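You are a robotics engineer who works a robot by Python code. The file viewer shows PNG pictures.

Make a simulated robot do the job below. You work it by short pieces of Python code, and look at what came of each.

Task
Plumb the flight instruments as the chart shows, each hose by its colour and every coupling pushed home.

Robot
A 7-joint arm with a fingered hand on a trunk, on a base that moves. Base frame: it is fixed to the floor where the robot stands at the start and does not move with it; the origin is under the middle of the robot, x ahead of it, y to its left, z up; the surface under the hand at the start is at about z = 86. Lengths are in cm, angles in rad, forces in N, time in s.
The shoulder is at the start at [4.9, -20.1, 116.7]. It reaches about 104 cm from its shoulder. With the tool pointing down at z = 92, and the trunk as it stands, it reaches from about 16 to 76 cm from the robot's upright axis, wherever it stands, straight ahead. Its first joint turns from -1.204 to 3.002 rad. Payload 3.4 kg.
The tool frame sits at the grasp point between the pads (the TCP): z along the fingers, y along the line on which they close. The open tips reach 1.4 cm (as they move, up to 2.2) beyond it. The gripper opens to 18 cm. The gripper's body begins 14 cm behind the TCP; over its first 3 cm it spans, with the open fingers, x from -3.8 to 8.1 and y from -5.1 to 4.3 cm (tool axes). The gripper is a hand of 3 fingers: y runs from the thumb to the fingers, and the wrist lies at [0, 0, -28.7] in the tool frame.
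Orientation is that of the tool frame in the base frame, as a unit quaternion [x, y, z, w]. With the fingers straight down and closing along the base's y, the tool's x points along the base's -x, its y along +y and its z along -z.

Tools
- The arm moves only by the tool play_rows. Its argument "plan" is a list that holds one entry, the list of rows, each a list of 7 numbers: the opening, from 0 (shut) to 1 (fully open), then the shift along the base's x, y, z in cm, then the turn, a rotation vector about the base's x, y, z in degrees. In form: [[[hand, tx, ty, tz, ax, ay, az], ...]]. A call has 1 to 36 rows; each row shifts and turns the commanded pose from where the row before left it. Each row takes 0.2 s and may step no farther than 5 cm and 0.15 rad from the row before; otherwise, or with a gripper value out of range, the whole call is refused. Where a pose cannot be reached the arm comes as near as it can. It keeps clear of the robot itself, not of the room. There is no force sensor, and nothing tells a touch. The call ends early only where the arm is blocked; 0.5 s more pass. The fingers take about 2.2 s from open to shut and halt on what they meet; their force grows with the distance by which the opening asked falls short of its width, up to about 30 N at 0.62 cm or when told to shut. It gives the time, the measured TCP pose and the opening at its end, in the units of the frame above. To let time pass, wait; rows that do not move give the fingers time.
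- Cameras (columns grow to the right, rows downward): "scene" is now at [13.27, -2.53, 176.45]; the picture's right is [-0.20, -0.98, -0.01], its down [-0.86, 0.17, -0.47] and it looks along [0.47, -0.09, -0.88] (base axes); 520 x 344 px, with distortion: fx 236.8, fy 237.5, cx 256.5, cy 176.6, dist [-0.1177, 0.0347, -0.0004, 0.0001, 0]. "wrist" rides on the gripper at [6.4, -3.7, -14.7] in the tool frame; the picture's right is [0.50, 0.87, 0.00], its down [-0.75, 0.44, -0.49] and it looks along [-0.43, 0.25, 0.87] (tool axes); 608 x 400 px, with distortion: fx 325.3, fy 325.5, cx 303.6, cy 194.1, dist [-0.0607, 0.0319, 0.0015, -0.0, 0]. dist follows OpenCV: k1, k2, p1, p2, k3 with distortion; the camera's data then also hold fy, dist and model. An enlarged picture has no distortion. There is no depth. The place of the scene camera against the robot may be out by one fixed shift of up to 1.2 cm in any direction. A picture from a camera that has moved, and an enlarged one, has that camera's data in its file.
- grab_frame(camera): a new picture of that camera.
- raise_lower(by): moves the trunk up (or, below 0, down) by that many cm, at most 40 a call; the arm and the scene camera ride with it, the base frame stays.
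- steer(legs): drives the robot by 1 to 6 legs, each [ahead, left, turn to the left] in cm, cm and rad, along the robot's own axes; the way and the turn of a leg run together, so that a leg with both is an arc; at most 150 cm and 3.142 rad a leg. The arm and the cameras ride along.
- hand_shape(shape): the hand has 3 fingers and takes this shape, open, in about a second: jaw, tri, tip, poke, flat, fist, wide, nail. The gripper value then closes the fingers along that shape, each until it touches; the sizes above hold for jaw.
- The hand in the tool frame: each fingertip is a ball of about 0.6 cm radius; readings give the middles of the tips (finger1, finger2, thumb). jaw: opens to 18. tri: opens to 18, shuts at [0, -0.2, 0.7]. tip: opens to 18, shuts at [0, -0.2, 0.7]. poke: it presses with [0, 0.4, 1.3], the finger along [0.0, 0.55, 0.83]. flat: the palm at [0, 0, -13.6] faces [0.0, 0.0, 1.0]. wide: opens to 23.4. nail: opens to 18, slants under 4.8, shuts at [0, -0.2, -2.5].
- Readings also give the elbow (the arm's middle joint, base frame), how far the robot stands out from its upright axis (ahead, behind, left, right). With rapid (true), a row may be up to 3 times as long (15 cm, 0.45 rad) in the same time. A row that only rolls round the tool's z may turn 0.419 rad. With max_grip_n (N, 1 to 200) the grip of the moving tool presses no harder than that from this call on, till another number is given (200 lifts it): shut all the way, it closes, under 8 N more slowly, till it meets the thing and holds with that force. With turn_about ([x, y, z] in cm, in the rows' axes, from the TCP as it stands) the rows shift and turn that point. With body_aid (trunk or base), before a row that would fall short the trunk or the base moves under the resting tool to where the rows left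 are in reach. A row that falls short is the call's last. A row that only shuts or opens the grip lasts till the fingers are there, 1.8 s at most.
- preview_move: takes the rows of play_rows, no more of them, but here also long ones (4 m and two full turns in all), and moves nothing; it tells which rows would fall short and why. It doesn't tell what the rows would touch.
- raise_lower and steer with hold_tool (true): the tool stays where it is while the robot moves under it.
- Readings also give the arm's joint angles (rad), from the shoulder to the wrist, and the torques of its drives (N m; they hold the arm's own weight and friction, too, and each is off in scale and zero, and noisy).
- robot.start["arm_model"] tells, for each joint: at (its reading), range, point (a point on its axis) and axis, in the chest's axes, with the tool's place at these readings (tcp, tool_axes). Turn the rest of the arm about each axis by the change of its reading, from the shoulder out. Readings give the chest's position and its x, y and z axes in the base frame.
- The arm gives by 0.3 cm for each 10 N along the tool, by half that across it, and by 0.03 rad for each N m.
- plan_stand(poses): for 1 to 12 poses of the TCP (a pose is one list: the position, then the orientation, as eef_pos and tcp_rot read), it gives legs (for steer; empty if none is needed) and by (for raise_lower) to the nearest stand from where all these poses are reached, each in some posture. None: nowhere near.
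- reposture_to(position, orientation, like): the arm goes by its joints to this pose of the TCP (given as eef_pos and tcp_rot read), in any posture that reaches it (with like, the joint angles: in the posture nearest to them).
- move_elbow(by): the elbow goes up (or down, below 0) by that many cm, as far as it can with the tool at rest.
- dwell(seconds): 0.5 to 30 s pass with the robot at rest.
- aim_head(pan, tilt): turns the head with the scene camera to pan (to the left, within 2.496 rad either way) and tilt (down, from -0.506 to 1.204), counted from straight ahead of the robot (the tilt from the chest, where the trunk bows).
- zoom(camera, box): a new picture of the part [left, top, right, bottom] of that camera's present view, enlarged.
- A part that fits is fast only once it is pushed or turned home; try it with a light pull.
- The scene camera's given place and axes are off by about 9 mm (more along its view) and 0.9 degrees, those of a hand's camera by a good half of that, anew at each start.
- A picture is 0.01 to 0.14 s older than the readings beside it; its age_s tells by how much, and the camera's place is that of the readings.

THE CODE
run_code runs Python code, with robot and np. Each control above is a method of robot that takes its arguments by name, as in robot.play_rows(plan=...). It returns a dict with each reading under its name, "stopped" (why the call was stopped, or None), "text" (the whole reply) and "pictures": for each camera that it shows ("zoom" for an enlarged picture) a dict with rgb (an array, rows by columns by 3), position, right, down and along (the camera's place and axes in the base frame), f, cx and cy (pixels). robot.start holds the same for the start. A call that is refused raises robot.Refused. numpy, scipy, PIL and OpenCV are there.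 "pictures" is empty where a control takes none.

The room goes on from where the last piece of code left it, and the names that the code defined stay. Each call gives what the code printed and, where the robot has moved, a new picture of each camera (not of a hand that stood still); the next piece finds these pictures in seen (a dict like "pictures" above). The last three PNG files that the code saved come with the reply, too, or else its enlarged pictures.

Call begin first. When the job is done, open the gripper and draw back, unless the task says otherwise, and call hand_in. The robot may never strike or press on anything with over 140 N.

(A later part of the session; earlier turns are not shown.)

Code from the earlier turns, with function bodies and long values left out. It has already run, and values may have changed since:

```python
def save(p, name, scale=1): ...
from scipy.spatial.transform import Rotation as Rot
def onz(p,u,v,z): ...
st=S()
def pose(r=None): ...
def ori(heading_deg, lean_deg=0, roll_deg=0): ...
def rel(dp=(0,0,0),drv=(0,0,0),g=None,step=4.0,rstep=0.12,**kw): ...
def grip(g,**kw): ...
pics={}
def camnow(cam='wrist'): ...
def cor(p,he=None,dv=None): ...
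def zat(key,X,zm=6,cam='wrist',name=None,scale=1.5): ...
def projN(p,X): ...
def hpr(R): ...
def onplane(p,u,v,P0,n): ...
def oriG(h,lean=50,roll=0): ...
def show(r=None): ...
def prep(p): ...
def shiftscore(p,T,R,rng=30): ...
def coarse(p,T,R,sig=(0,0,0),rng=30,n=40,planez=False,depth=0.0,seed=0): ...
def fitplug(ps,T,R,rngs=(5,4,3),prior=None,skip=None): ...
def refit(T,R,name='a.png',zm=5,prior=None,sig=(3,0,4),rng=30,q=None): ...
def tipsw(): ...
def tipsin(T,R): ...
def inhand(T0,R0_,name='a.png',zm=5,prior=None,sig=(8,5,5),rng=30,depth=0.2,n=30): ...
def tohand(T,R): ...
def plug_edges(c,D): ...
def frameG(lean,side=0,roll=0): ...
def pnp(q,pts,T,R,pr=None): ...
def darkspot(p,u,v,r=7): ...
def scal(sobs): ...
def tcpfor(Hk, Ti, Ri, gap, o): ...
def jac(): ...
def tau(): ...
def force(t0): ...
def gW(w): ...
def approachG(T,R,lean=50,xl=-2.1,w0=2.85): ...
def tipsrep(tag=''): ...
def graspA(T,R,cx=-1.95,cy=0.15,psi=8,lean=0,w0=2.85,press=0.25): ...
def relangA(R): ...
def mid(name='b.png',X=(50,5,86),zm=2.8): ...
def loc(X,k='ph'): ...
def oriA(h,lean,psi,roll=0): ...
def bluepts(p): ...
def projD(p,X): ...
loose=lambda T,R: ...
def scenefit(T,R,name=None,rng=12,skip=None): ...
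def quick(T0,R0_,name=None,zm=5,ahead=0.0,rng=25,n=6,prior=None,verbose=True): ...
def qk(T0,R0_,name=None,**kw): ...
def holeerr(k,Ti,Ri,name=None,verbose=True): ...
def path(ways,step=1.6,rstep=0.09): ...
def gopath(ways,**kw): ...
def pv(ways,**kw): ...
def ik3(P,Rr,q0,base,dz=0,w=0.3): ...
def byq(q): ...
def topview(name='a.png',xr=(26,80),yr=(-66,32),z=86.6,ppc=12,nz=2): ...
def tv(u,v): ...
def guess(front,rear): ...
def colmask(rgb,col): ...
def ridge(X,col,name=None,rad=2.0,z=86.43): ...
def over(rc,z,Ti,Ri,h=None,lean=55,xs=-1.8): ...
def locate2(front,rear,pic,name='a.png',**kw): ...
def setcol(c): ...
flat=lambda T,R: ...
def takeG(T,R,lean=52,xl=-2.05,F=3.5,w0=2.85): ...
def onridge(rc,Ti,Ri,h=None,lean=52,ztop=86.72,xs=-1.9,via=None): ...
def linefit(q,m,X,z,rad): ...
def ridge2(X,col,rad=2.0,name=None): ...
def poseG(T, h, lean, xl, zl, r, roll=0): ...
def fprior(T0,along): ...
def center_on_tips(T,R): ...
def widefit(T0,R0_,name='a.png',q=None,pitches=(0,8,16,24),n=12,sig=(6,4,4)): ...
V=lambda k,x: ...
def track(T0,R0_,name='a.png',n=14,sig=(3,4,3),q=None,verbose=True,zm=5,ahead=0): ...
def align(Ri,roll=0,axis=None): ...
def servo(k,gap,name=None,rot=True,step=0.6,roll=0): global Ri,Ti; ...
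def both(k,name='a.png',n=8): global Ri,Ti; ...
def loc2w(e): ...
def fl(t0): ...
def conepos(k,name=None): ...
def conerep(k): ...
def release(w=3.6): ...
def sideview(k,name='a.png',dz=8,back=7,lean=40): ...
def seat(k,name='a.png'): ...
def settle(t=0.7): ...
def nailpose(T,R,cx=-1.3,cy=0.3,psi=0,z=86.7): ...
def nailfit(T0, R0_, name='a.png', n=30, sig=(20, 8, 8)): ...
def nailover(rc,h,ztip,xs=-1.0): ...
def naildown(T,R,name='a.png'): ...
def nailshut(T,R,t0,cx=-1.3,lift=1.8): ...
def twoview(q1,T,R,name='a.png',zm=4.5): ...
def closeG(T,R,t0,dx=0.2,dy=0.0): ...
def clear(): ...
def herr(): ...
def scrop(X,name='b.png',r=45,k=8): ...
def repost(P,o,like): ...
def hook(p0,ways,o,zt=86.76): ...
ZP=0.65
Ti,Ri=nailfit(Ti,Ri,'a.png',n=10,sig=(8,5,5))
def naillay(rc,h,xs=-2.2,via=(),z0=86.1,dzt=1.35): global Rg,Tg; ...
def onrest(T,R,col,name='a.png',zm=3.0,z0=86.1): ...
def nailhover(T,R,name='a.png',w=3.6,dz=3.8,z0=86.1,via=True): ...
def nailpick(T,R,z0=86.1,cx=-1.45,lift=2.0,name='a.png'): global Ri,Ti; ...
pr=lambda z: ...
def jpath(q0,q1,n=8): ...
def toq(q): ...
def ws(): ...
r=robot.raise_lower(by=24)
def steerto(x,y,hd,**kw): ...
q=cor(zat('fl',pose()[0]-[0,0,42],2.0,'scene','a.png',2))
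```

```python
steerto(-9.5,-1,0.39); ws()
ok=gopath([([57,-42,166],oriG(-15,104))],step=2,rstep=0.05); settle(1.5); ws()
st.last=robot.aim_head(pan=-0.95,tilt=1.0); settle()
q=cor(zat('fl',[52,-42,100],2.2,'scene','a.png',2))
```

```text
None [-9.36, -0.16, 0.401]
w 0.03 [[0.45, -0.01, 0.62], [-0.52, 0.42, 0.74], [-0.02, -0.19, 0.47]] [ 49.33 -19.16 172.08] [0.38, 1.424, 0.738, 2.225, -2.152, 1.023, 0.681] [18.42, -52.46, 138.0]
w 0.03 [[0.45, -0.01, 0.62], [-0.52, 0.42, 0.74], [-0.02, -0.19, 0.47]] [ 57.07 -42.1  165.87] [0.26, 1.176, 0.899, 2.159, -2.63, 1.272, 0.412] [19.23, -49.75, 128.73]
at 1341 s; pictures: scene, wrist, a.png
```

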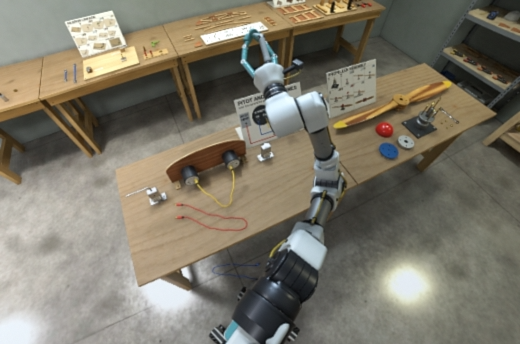

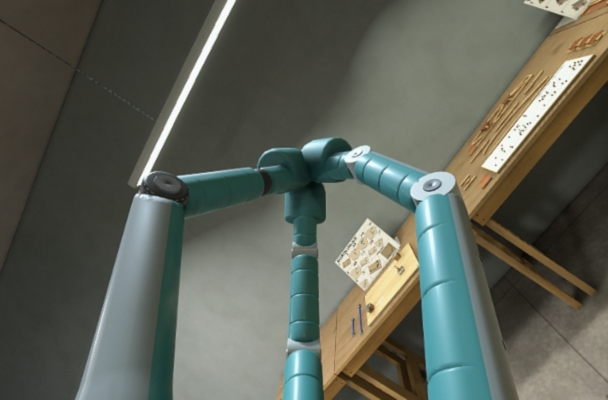

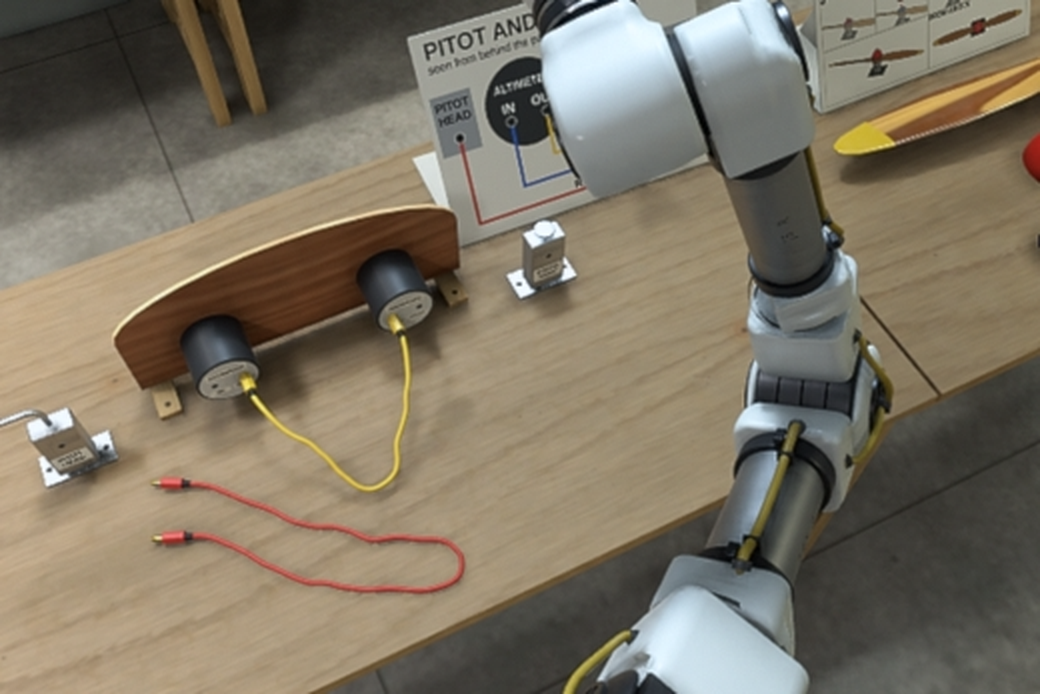

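```python
grip(gW(2.6),max_grip_n=20)
ok=gopath([([45,-25,150],oriG(20,70)),([40,-35,135],oriG(50,30))],step=4,rstep=0.1); settle(); show()
st.last=robot.aim_head(pan=-0.6,tilt=1.2); settle()
q=cor(zat('fl',[28,-12,0],3.0,'scene','a.png',2))
```

```text
t 1347.1 p [ 39.94 -34.96 135.09] zt head 50.0 lean 30.3 side -0.2 w 2.62 tips [[1.77, 0.94, 0.69], [-1.7, 0.89, 0.75], [0.01, -1.92, 0.7]] q [-0.52, 1.234, 1.405, 1.845, -1.403, 1.986, -0.391] elbow [10.84, -54.63, 131.93]
at 1349 s; pictures: scene, wrist, a.png
```

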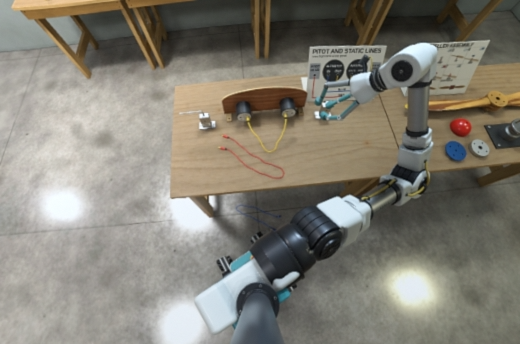

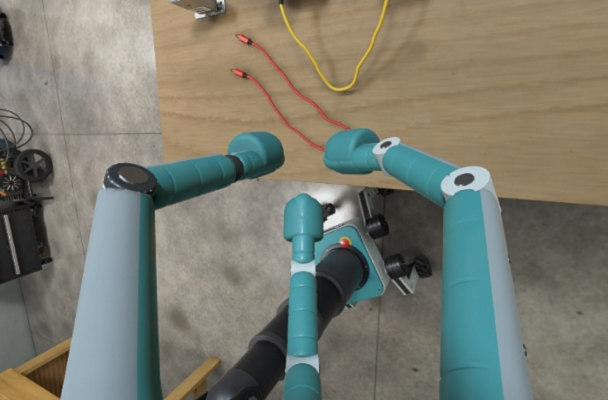

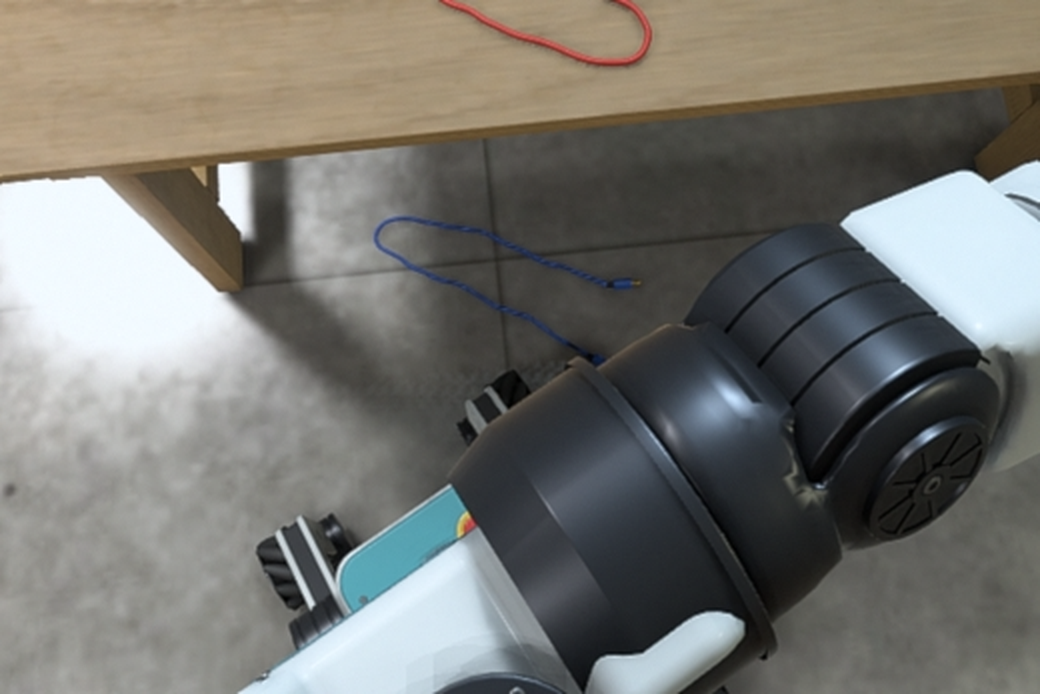

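```python
q=cor(pics['fl']) if 'position' in pics['fl'] else q
for nm,uv in dict(loop=(375,238),P1f=(632,284),P1r=(612,285),P2=(597,359),m1=(495,236),m2=(500,308)).items(): print(nm,onz(q,uv[0]/2,uv[1]/2,0.5).round(1))
gopath([([32,-30,128],ori(110))],step=4,rstep=0.1); settle()
steerto(-34,-2,0.4)
st.last=robot.raise_lower(by=-25); settle(); show()
gopath([([2,-33,95],ori(110))],step=4,rstep=0.1); settle()
st.last=robot.raise_lower(by=-25); settle(1.0); show(); print(st.last['trunk travel left (down, up)'])
st.last=robot.aim_head(pan=-0.75,tilt=1.2); settle()
q=cor(zat('fl',[28,-15,0],3.0,'scene','a.png',2))
```

```text
loop [45.9  6.   0.5]
P1f [ 32.  -29.9   0.5]
P1r [ 32.4 -27.    0.5]
P2 [ 22.4 -22.5   0.5]
m1 [ 42.8 -11.6   0.5]
m2 [ 32.2 -10.3   0.5]
would fall short: row 7, 8 (row 7: joint 1, 6 at its end (1 is at the shoulder); short by 0.7 cm and 0.052 rad; another posture of the arm reaches the last pose; with body_aid the robot looks for a place from which the rows are in reach)
None [-33.95, -2.37, 0.401]
t 1359.5 p [ 15.41 -36.51 110.05] zt head 50.5 lean 30.2 side -0.0 w 2.62 tips [[1.77, 0.94, 0.69], [-1.7, 0.89, 0.75], [0.01, -1.92, 0.7]] q [-0.553, 1.185, 1.571, 1.88, -1.356, 2.007, -0.407] elbow [-13.77, -55.14, 106.61]
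t 1366.9 p [  1.77 -33.08  70.09] zt head -151.7 lean 0.3 side 0.0 w 2.62 tips [[1.77, 0.94, 0.69], [-1.7, 0.89, 0.75], [0.01, -1.92, 0.7]] q [-0.761, 0.618, 1.916, 2.484, -1.302, 2.014, 0.042] elbow [-26.67, -47.77, 83.2]
[-0.3, 53.9]
at 1369 s; pictures: scene, wrist, a.png
```

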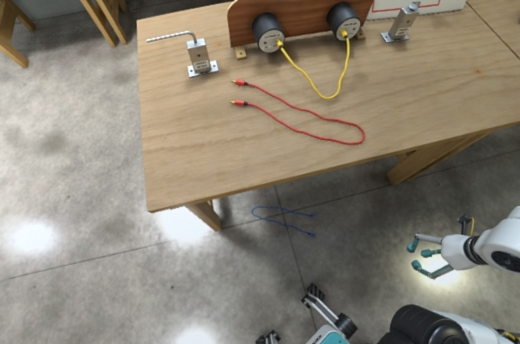

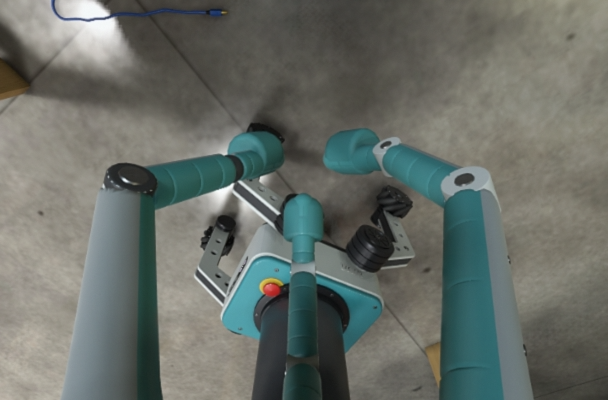

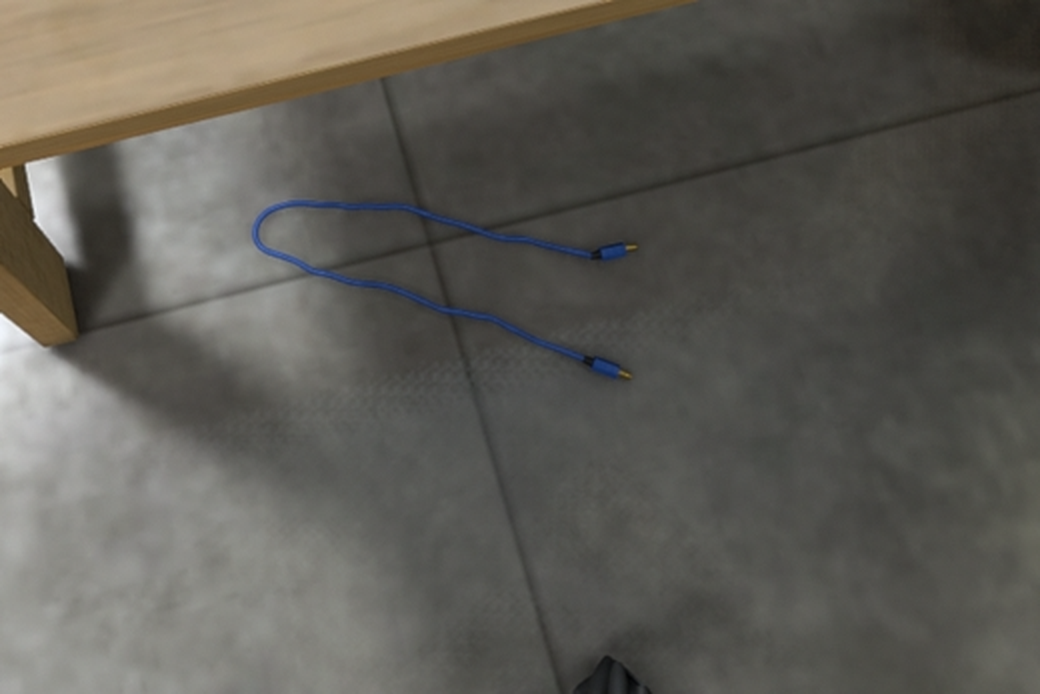

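```python
Tg,Rg=guess(onz(q,618/2,373/2,ZP),onz(q,596/2,364/2,ZP)); print(Tg,hpr(Rg))
st.last=robot.hand_shape(shape='nail'); grip(gW(3.6),max_grip_n=20)
hh=hpr(Rg)[0]%360
ways=[([12,-30,45],ori((110+hh)/2)),([Tg[0]+0.9,Tg[1]+0.9,7],ori(hh))]
print(pv(ways,step=4,rstep=0.12)); ok=gopath(ways,step=4,rstep=0.12); settle(1.0); show()
Tg,Rg=refit(Tg,Rg,'a.png',3.5,sig=(3,0,8),rng=70)
```

```text
[ 20.4  -23.99   0.65] [-131.78   -0.      0.  ]
(19, 'every row is in reach')
t 1379.4 p [ 21.45 -23.13   7.09] zt head 140.8 lean 0.3 side -0.0 w 3.61 tips [[2.16, 1.19, -2.49], [-2.07, 1.17, -2.45], [0.04, -2.42, -2.52]] q [0.447, 0.801, -0.463, 1.23, -2.293, 0.869, -1.943] elbow [-0.03, -38.34, 60.61]
plug [ 20.56 -23.85   0.65] [-130.62    0.45    3.1 ] sc 4.71 98 med 0.27 inl 0.82 sd [0.   0.01 0.01] [0.3  0.3  0.07]
at 1379 s; pictures: scene, wrist, a.png
```

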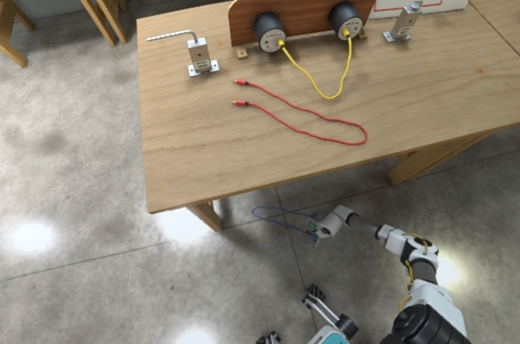

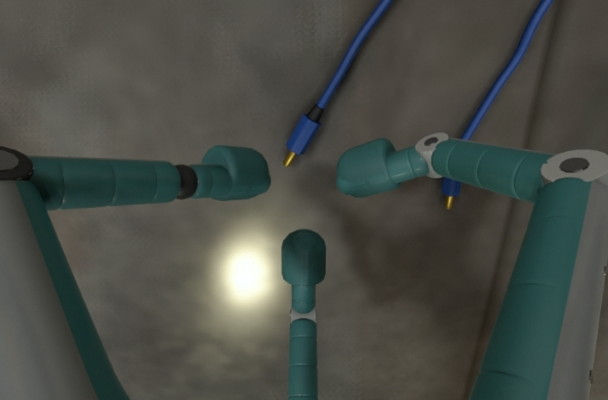

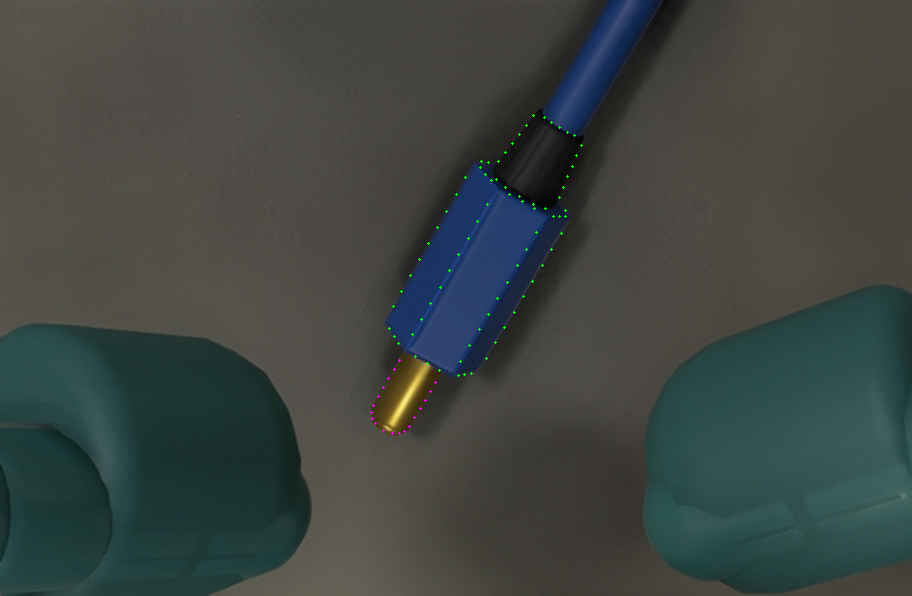

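```python
Tg,Rg=nailhover(Tg,Rg,None,z0=0.03,via=False)
nailpick(Tg,Rg,0.03,lift=1.6)
z=pose()[0][2]
ok=gopath([([12,-32,z],ori(224)),([-3,-46,z],ori(222))],step=1.6,rstep=0.06); settle(0.6); print(st.last['grip_width'])
q=cor(zat('fl',[10,-35,0],3.5,'scene','b.png',2))
```

```text
plug [ 20.59 -23.78   0.66] [-130.72    0.4     3.37] sc 4.56 98 med 0.26 inl 0.84 sd [0.   0.01 0.01] [0.23 0.22 0.06]
plug [ 20.53 -23.92   0.7 ] [-131.09    2.16    4.42] sc 4.63 98 med 0.49 inl 0.89 sd [0.   0.01 0.01] [0.2  0.2  0.07]
centre [-1.48  0.2   0.44] [ 0.03 -0.16  0.03]
[0.7  0.65 0.67] [-1.09  0.36  2.74] [[-3.52, 1.77, 0.0], [0.71, 1.75, -0.21], [-1.27, -1.85, 0.17]]
1.78 [[-2.23, 1.28, 0.17], [-0.48, 1.24, 0.07], [-1.34, -1.07, 0.11]]
w 1.72 Ti [-1.23 -0.34 -2.52] world [ 20.8  -23.88   2.36] [-130.5    0.4  -10.4] sc 4.04 n 63 inl 0.89 tips [[-2.09, 0.97, 0.39], [-0.33, 0.93, 0.33], [-1.22, -1.24, -0.17]]
1.71
at 1401 s; pictures: scene, wrist, a.png, b.png
```

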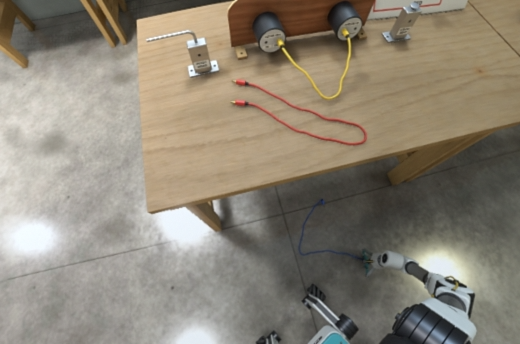

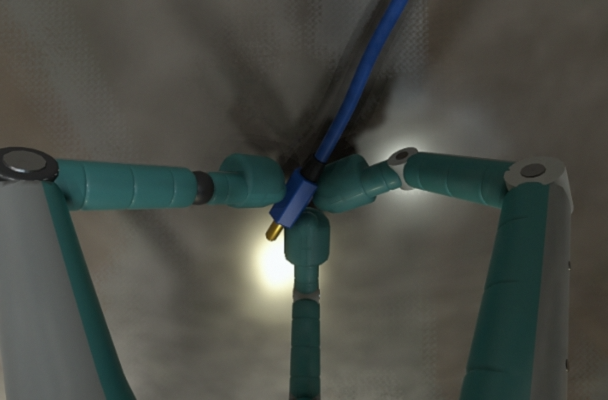

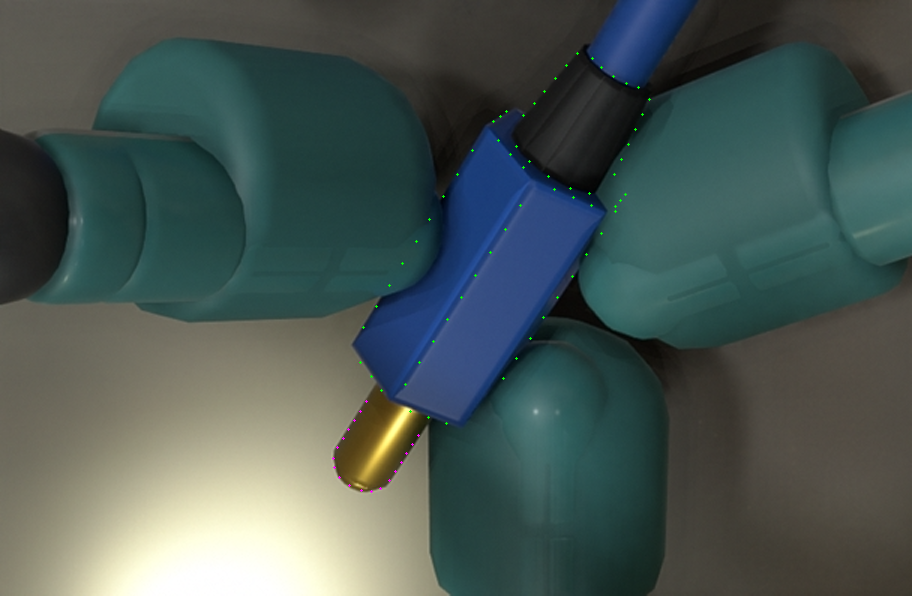

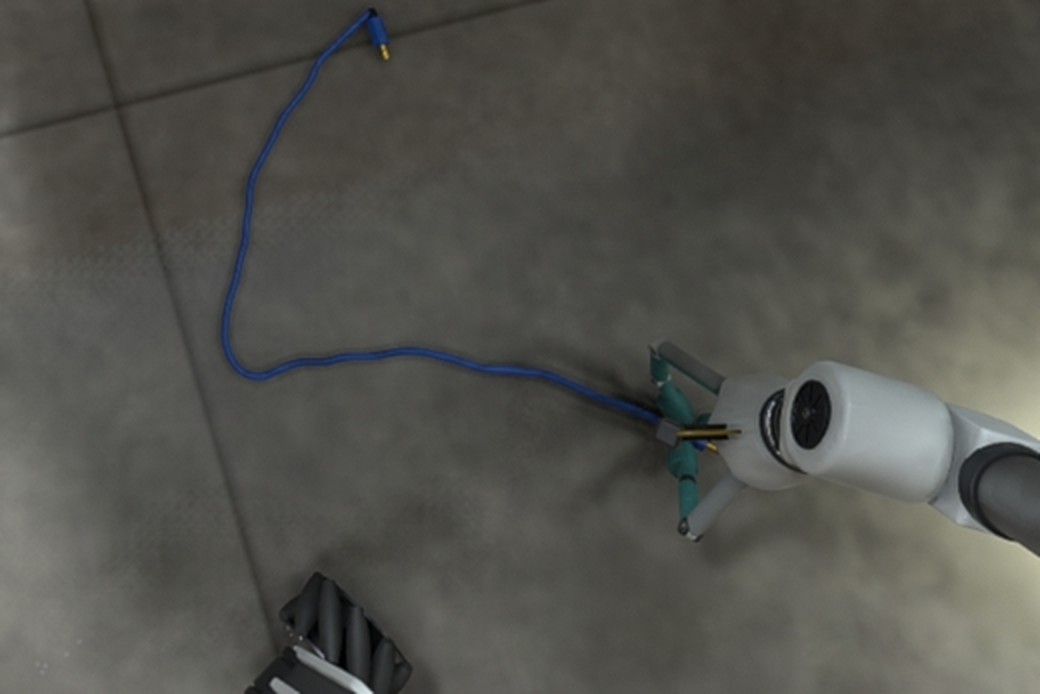

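```python
def chk(name=None):
    global Ti,Ri
    Ti,Ri=nailfit(Ti,Ri,name,n=6,sig=(6,4,4)); print('    t',st.last['t'],st.last['fingertips'],st.last['joint angles'],st.last['elbow'])
chk()
ways=[([-1,-43,10],ori(205,12)),([2,-38,24],ori(160,32))]
print(pv(ways,step=2,rstep=0.08)); ok=gopath(ways,step=2,rstep=0.08); settle(0.6); chk()
ways=[([5,-35,42],ori(100,50))]
print(pv(ways,step=2,rstep=0.08))
if ok and st.last['grip_width']>1.6: ok=gopath(ways,step=2,rstep=0.08); settle(0.6); chk('a.png')
```

```text
w 1.71 Ti [-1.3  -0.44 -2.61] world [ -4.18 -46.58   2.32] [-137.2    1.   -10.1] sc 4.02 n 65 inl 0.88 tips [[-2.16, 1.09, 0.33], [-0.4, 1.05, 0.26], [-1.3, -1.12, -0.24]]
    t 1400.5 [[0.87, 0.67, -2.7], [-0.89, 0.63, -2.67], [-0.01, -1.6, -2.56]] [-0.065, 0.661, -0.229, 0.81, -1.51, 0.335, -2.932] [-15.36, -41.3, 62.45]
(17, 'every row is in reach')
w 1.69 Ti [-1.3  -0.45 -2.54] world [  2.46 -37.64  26.86] [161.5  37.7  -7.1] sc 3.83 n 72 inl 0.85 tips [[-2.12, 1.13, 0.48], [-0.52, 1.15, 0.2], [-1.31, -1.13, 0.03]]
    t 1405.4 [[0.87, 0.67, -2.7], [-0.75, 0.7, -2.57], [-0.01, -1.6, -2.56]] [-0.323, 1.21, -0.045, 1.435, -1.447, 1.094, -1.239] [-3.72, -50.36, 77.8]
(14, 'every row is in reach')
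w 1.44 Ti [-1.3  -0.49 -2.25] world [  5.77 -35.93  44.47] [101.8  56.3  -1.9] sc 3.68 n 73 inl 0.88 tips [[-2.06, 1.21, 0.57], [-0.51, 1.18, 0.42], [-1.27, -1.09, 0.45]]
    t 1409.7 [[0.83, 0.69, -2.58], [-0.73, 0.68, -2.6], [-0.01, -1.6, -2.56]] [-0.873, 0.859, 0.677, 1.552, -0.86, 1.319, -0.866] [-19.11, -50.98, 83.56]
at 1411 s; pictures: scene, wrist, a.png
```

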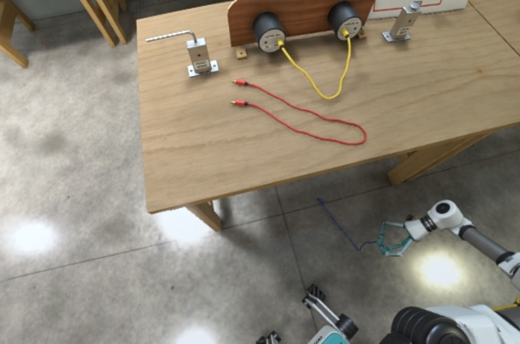

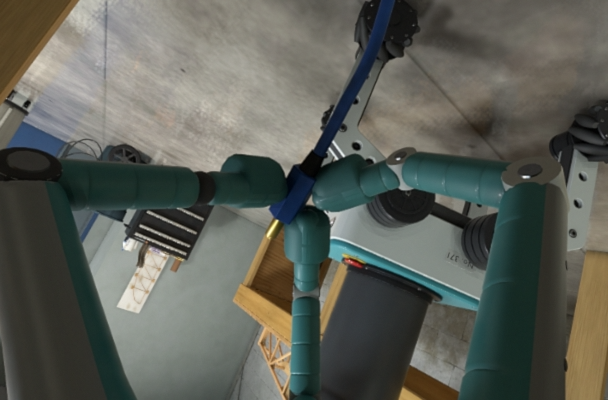

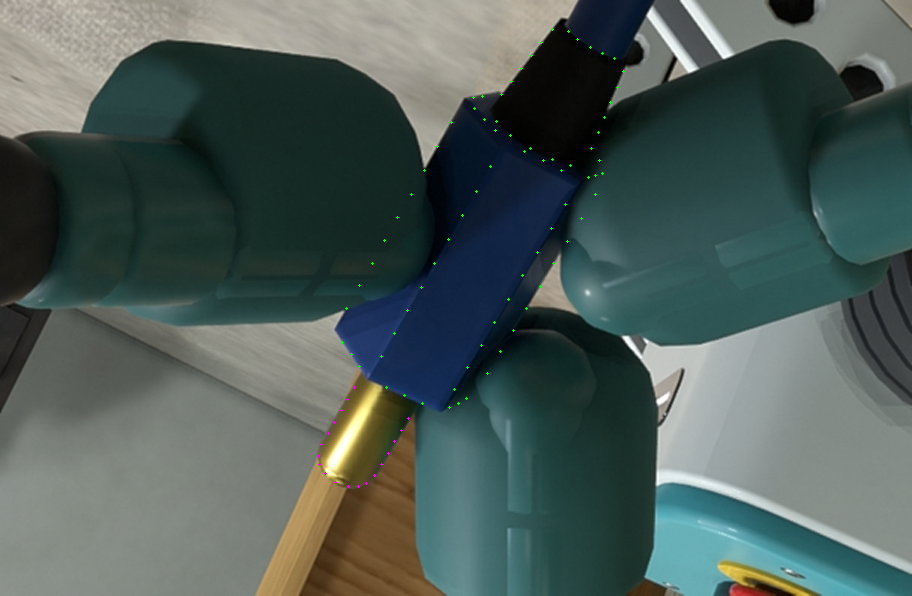

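```python
qs=camnow('scene'); qw=camnow('wrist')
save(qs,'a.png',2); save(qw,'b.png',1.5)
ws(); print(st.last['robot x, y, heading'], qs['position'])
```

```text
w 1.44 [[0.83, 0.69, -2.58], [-0.73, 0.68, -2.6], [-0.01, -1.6, -2.56]] [  5.14 -35.14  42.03] [-0.873, 0.859, 0.677, 1.552, -0.86, 1.319, -0.866] [-19.11, -50.98, 83.56]
[-33.95, -2.37, 0.401] [ 15.39  12.8  140.28]
at 1412 s; pictures: a.png, b.png
```

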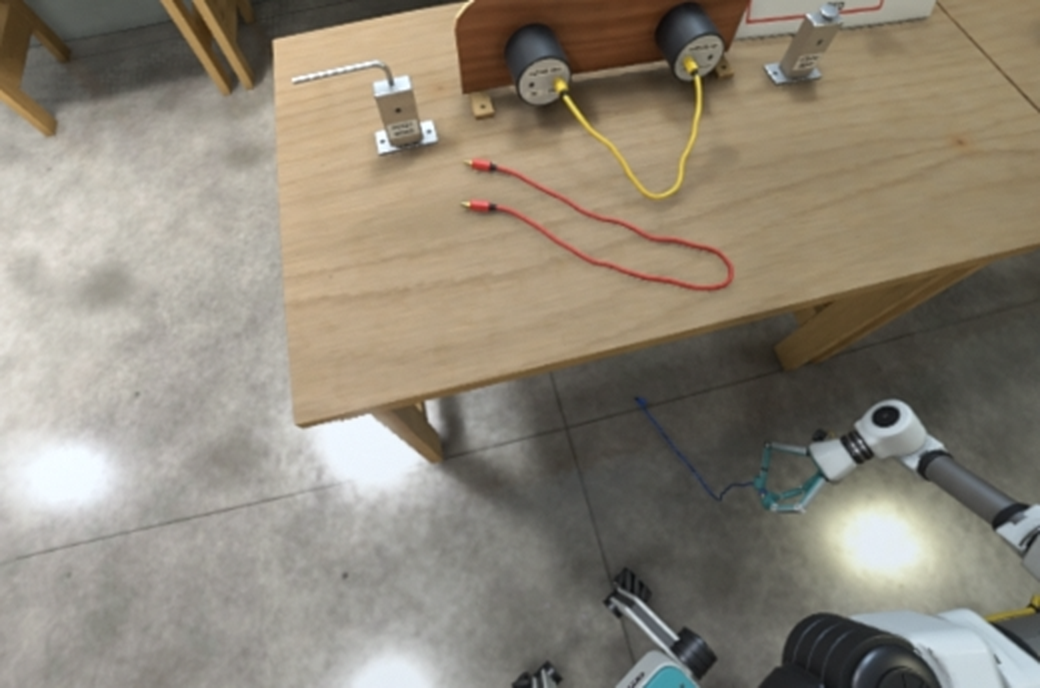

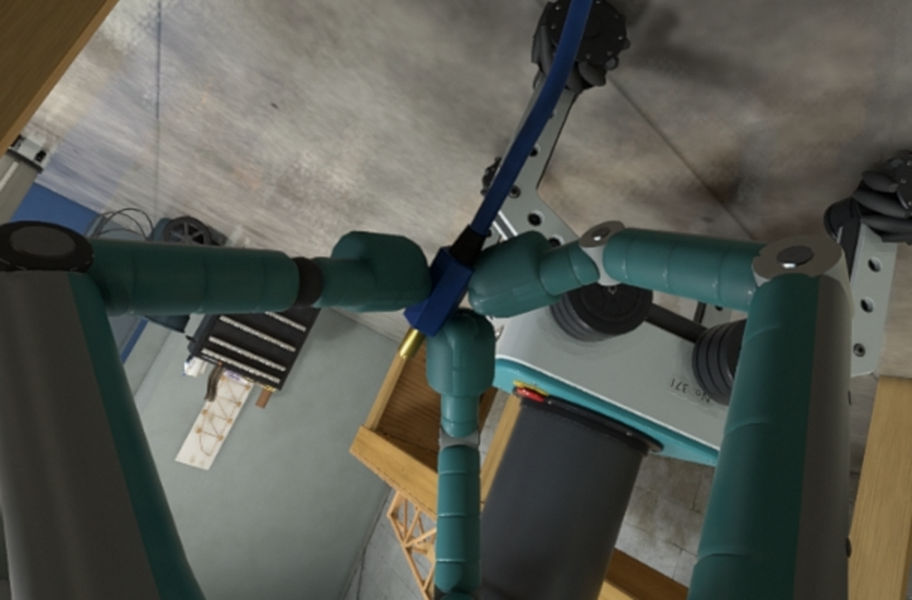

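```python
q=cor(zat('s',[18,-31,0],5,'scene','a.png',2))
for uv in [(100,100)]: pass
for X in ([5,-35,42],[7,-30,0],[33,-30,0],[20,-30,0],[20,-20,0]): print(X,projN(q,np.array(X,float))[0]*2)
print(Ti,Ri, pose()[1].as_matrix()@Ri)
```

```text
[5, -35, 42] [1004.84  479.57]
[7, -30, 0] [565.25 516.73]
[33, -30, 0] [382.65 106.55]
[20, -30, 0] [470.98 304.96]
[20, -20, 0] [320.67 360.47]
[-1.3  -0.49 -2.25] [[-0.99  0.02  0.11]
 [ 0.02  1.    0.  ]
 [-0.11  0.   -0.99]] [[-0.11 -0.98  0.14]
 [ 0.54 -0.18 -0.82]
 [ 0.83 -0.02  0.55]]
at 1412 s; pictures: a.png
```

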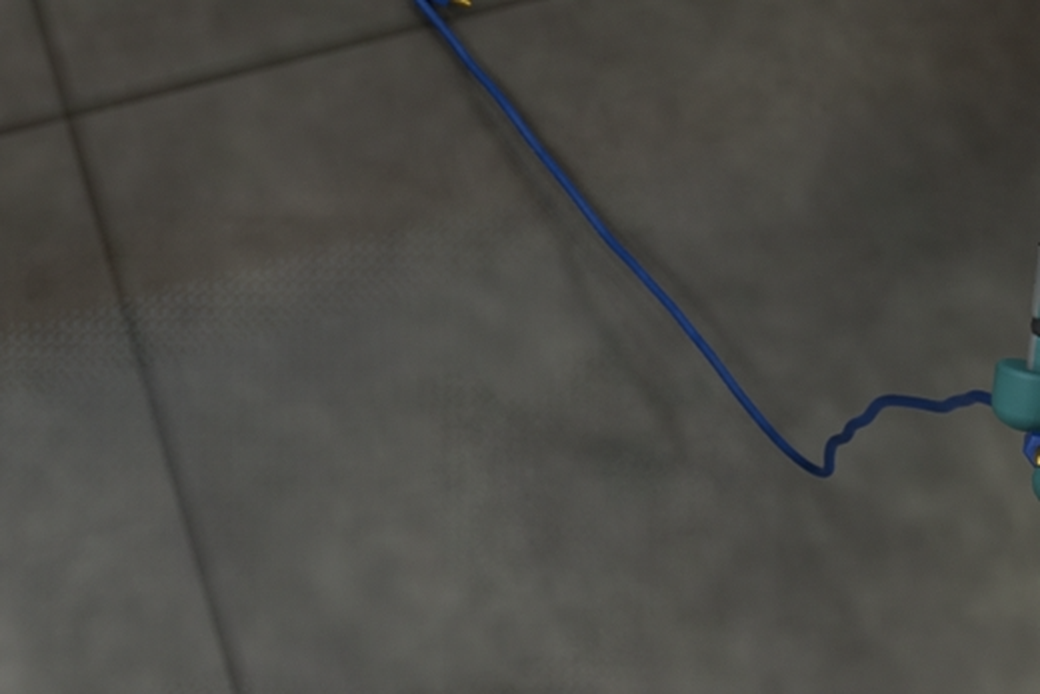

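```python
print(onz(q,825/2,472/2,10),onz(q,430/2,3,0.6))
W=[([9,-48,28],ori(70,35)),([16,-52,18],ori(40,20)),([21,-40,11],ori(40,10)),([21,-26,4],ori(40,0))]
print(pv(W,step=2.5,rstep=0.1))
```

```text
[  5.04 -41.5   10.  ] [ 37.87 -35.36   0.6 ]
(27, 'every row is in reach')
at 1412 s; pictures: scene, wrist
```

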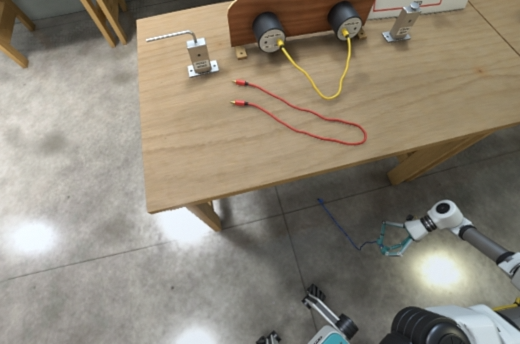

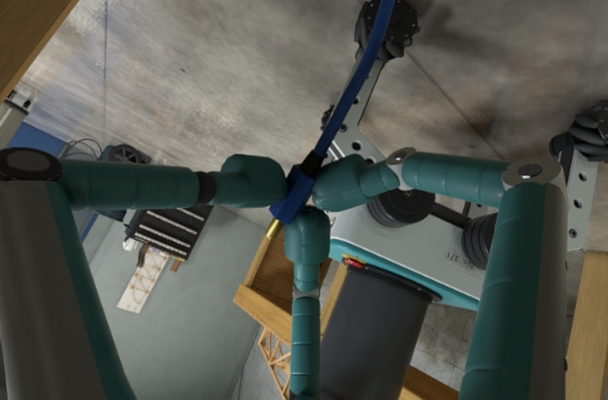

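```python
gopath(W[:2],step=2.5,rstep=0.1); settle(0.5); ws()
q=cor(zat('s',[18,-42,0],4,'scene','a.png',2))
```

```text
w 1.42 [[0.87, 0.51, -2.51], [-0.67, 0.64, -2.58], [-0.01, -1.6, -2.56]] [ 15.75 -52.19  17.85] [-0.365, 0.895, 0.148, 1.072, -0.892, 0.572, -0.173] [-13.57, -48.28, 72.56]
at 1416 s; pictures: scene, wrist, a.png
```

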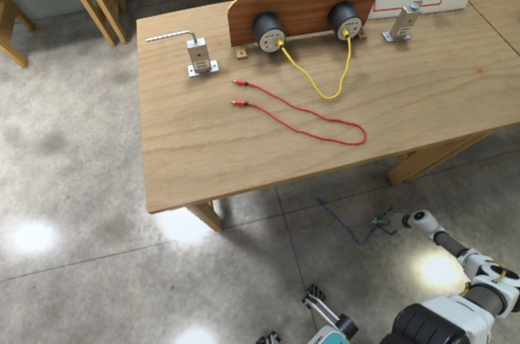

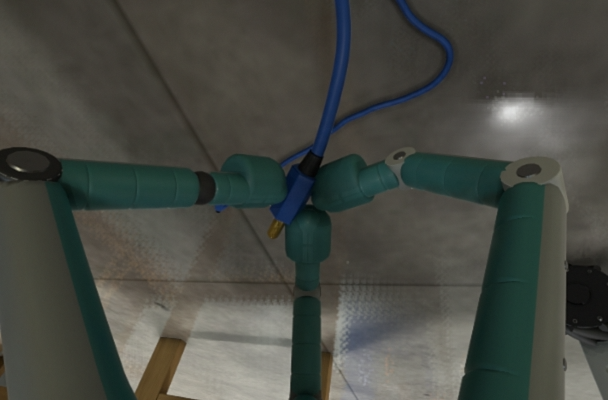

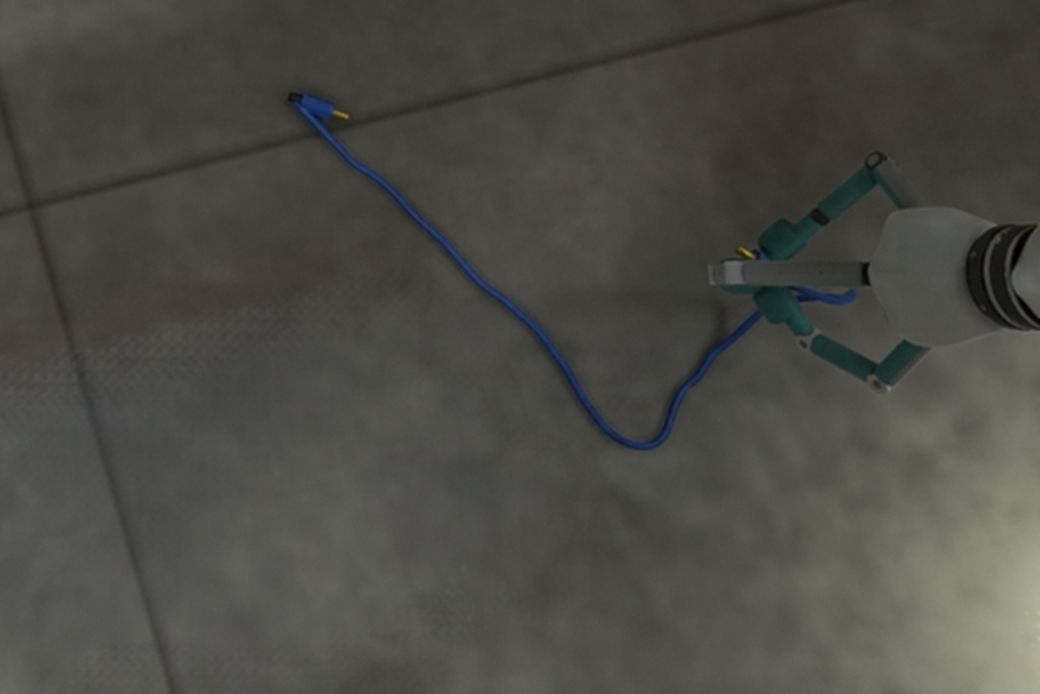

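```python
for uv in [(645,445),(540,330),(480,280),(360,165),(320,107)]: print(onz(q,uv[0]/2,uv[1]/2,0.35))
W2=[([21,-47,12],ori(50,10)),([21,-38,9],ori(60,5)),([19,-29,4.5],ori(70,0))]
gopath(W2,step=2.0,rstep=0.1); settle(0.5); ws()
q=cor(zat('s',[18,-40,0],4,'scene','a.png',2))
```

```text
[  6.53 -48.29   0.35]
[ 16.87 -44.78   0.35]
[ 21.89 -42.14   0.35]
[ 33.36 -37.22   0.35]
[ 38.81 -36.22   0.35]
w 1.37 [[0.77, 0.61, -2.59], [-0.56, 0.53, -2.61], [-0.04, -1.46, -2.48]] [ 19.02 -28.9    4.42] [0.529, 0.925, -0.805, 1.094, -2.03, 0.6, 0.782] [2.6, -40.23, 63.61]
at 1422 s; pictures: scene, wrist, a.png
```

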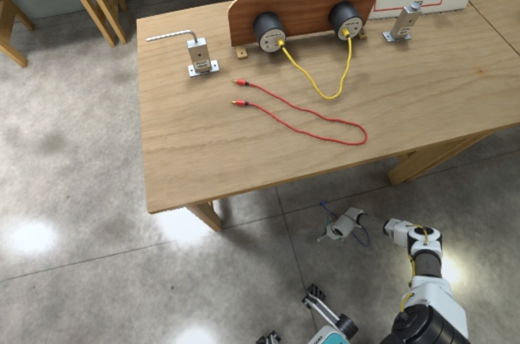

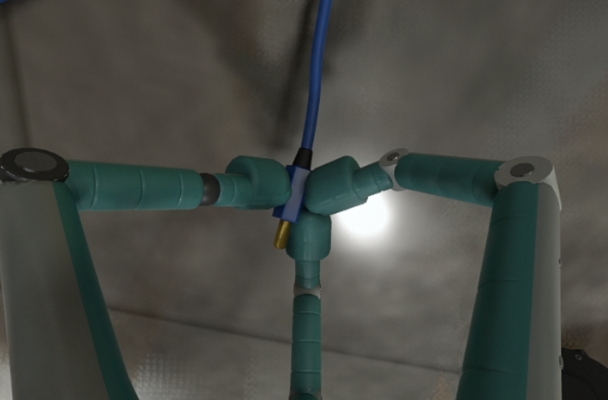

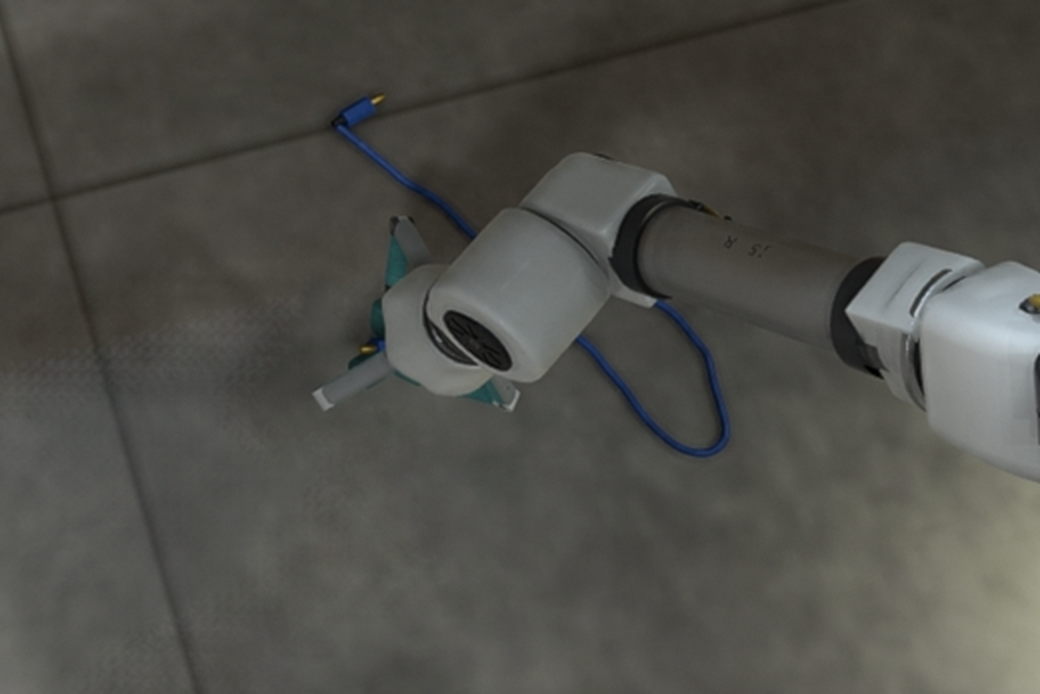

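```python
W3=[([18,-24,1.0],ori(80,0)),([16,-15,0.0],ori(90,0))]
gopath(W3,step=1.5,rstep=0.1); settle(0.5); ws()
q=cor(zat('s',[18,-36,0],4,'scene','a.png',2))
```

```text
w 0.02 [[0.44, 0.2, -2.41], [-0.39, 0.15, -2.41], [0.01, -0.58, -2.53]] [ 16.11 -14.97   0.23] [0.674, 0.696, -0.923, 1.082, -2.375, 0.709, 0.787] [3.72, -32.92, 57.7]
at 1426 s; pictures: scene, wrist, a.png
```

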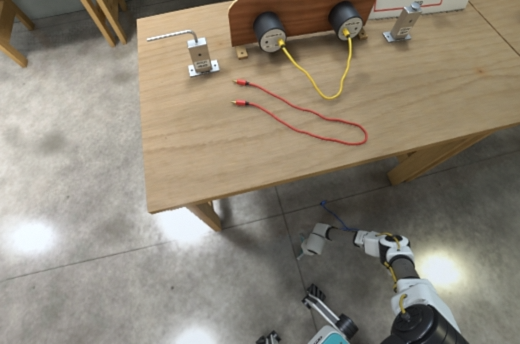

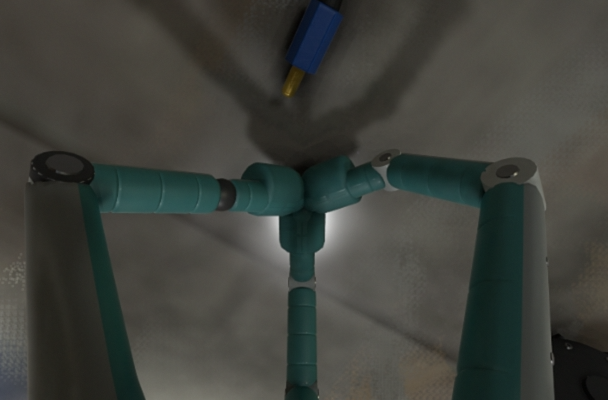

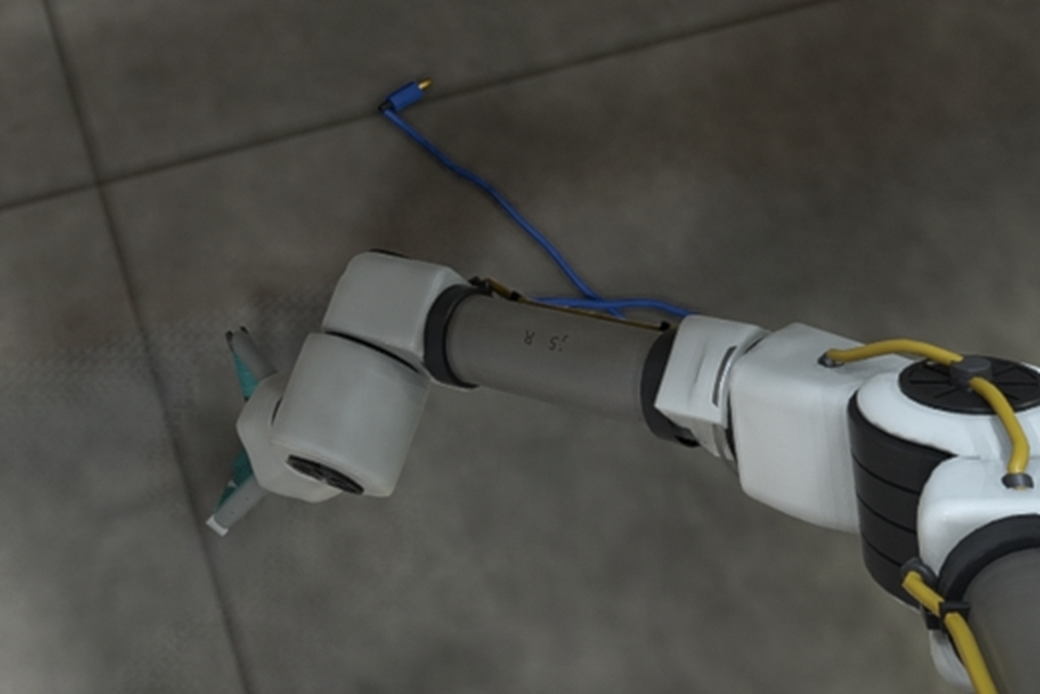

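```python
rel([0,0,12],step=3); st.last=robot.hand_shape(shape='jaw'); st.g=1.0
grip(gW(3.0),max_grip_n=20)
gopath([([12,-40,16],ori(70,0))],step=3); settle(0.8)
q=cor(zat('s',[18,-38,0],4,'scene','a.png',2)); ws()
```

```text
w 2.95 [[1.83, 1.06, 0.79], [-1.79, 0.96, 0.73], [-0.03, -2.14, 0.76]] [ 11.87 -39.83  16.04] [0.211, 1.377, -0.846, 1.478, -1.85, 0.351, 0.906] [3.61, -48.69, 78.87]
at 1435 s; pictures: scene, wrist, a.png
```

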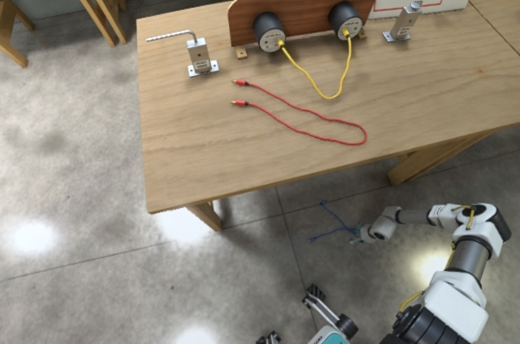

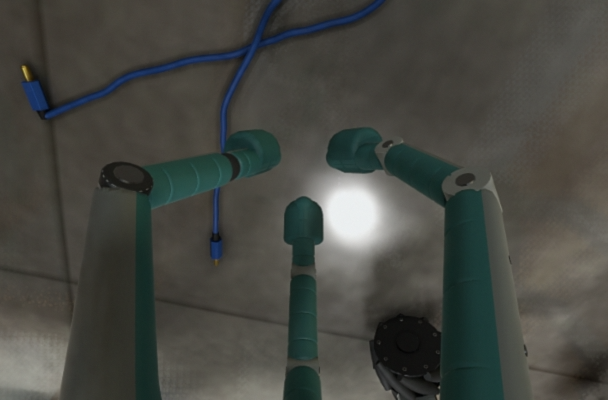

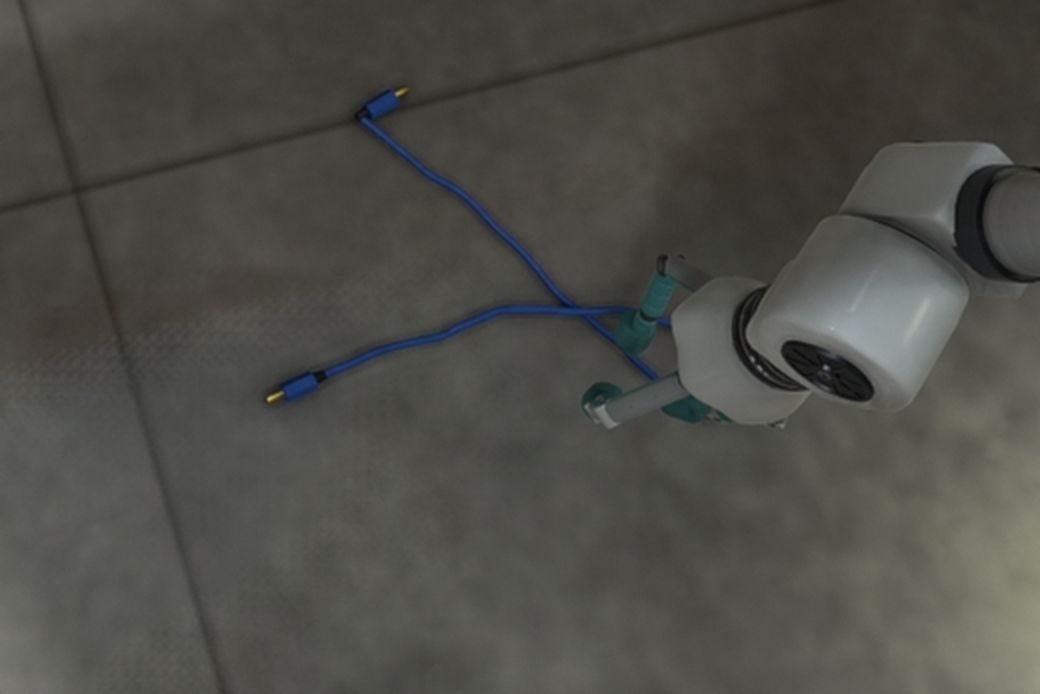

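```python
qs=q
C=onz(qs,583/2,312/2,1.0); print(C)
print(pv([([C[0]-1,C[1]-2,7],ori(10,0))]),pv([([C[0]-1,C[1]-2,7],ori(10,0)),([C[0]-1,C[1]-2,1.2],ori(10,0))]))
gopath([([C[0]-3,C[1]-1,7],ori(10,0))],step=2.5,rstep=0.12); settle(0.8); ws()
qw=cor(zat('w',C,2.0,'wrist','a.png',1.5))
qs2=cor(zat('s',C,6,'scene','b.png',2))
```

```text
[ 17.22 -44.28   1.  ]
(12, 'every row is in reach') (16, 'every row is in reach')
w 2.95 [[1.83, 1.06, 0.79], [-1.79, 0.96, 0.73], [-0.03, -2.14, 0.76]] [ 14.24 -45.49   6.82] [0.248, 1.068, -0.75, 0.97, -1.382, 0.393, 1.204] [-0.93, -45.73, 68.56]
at 1439 s; pictures: scene, wrist, a.png, b.png
```

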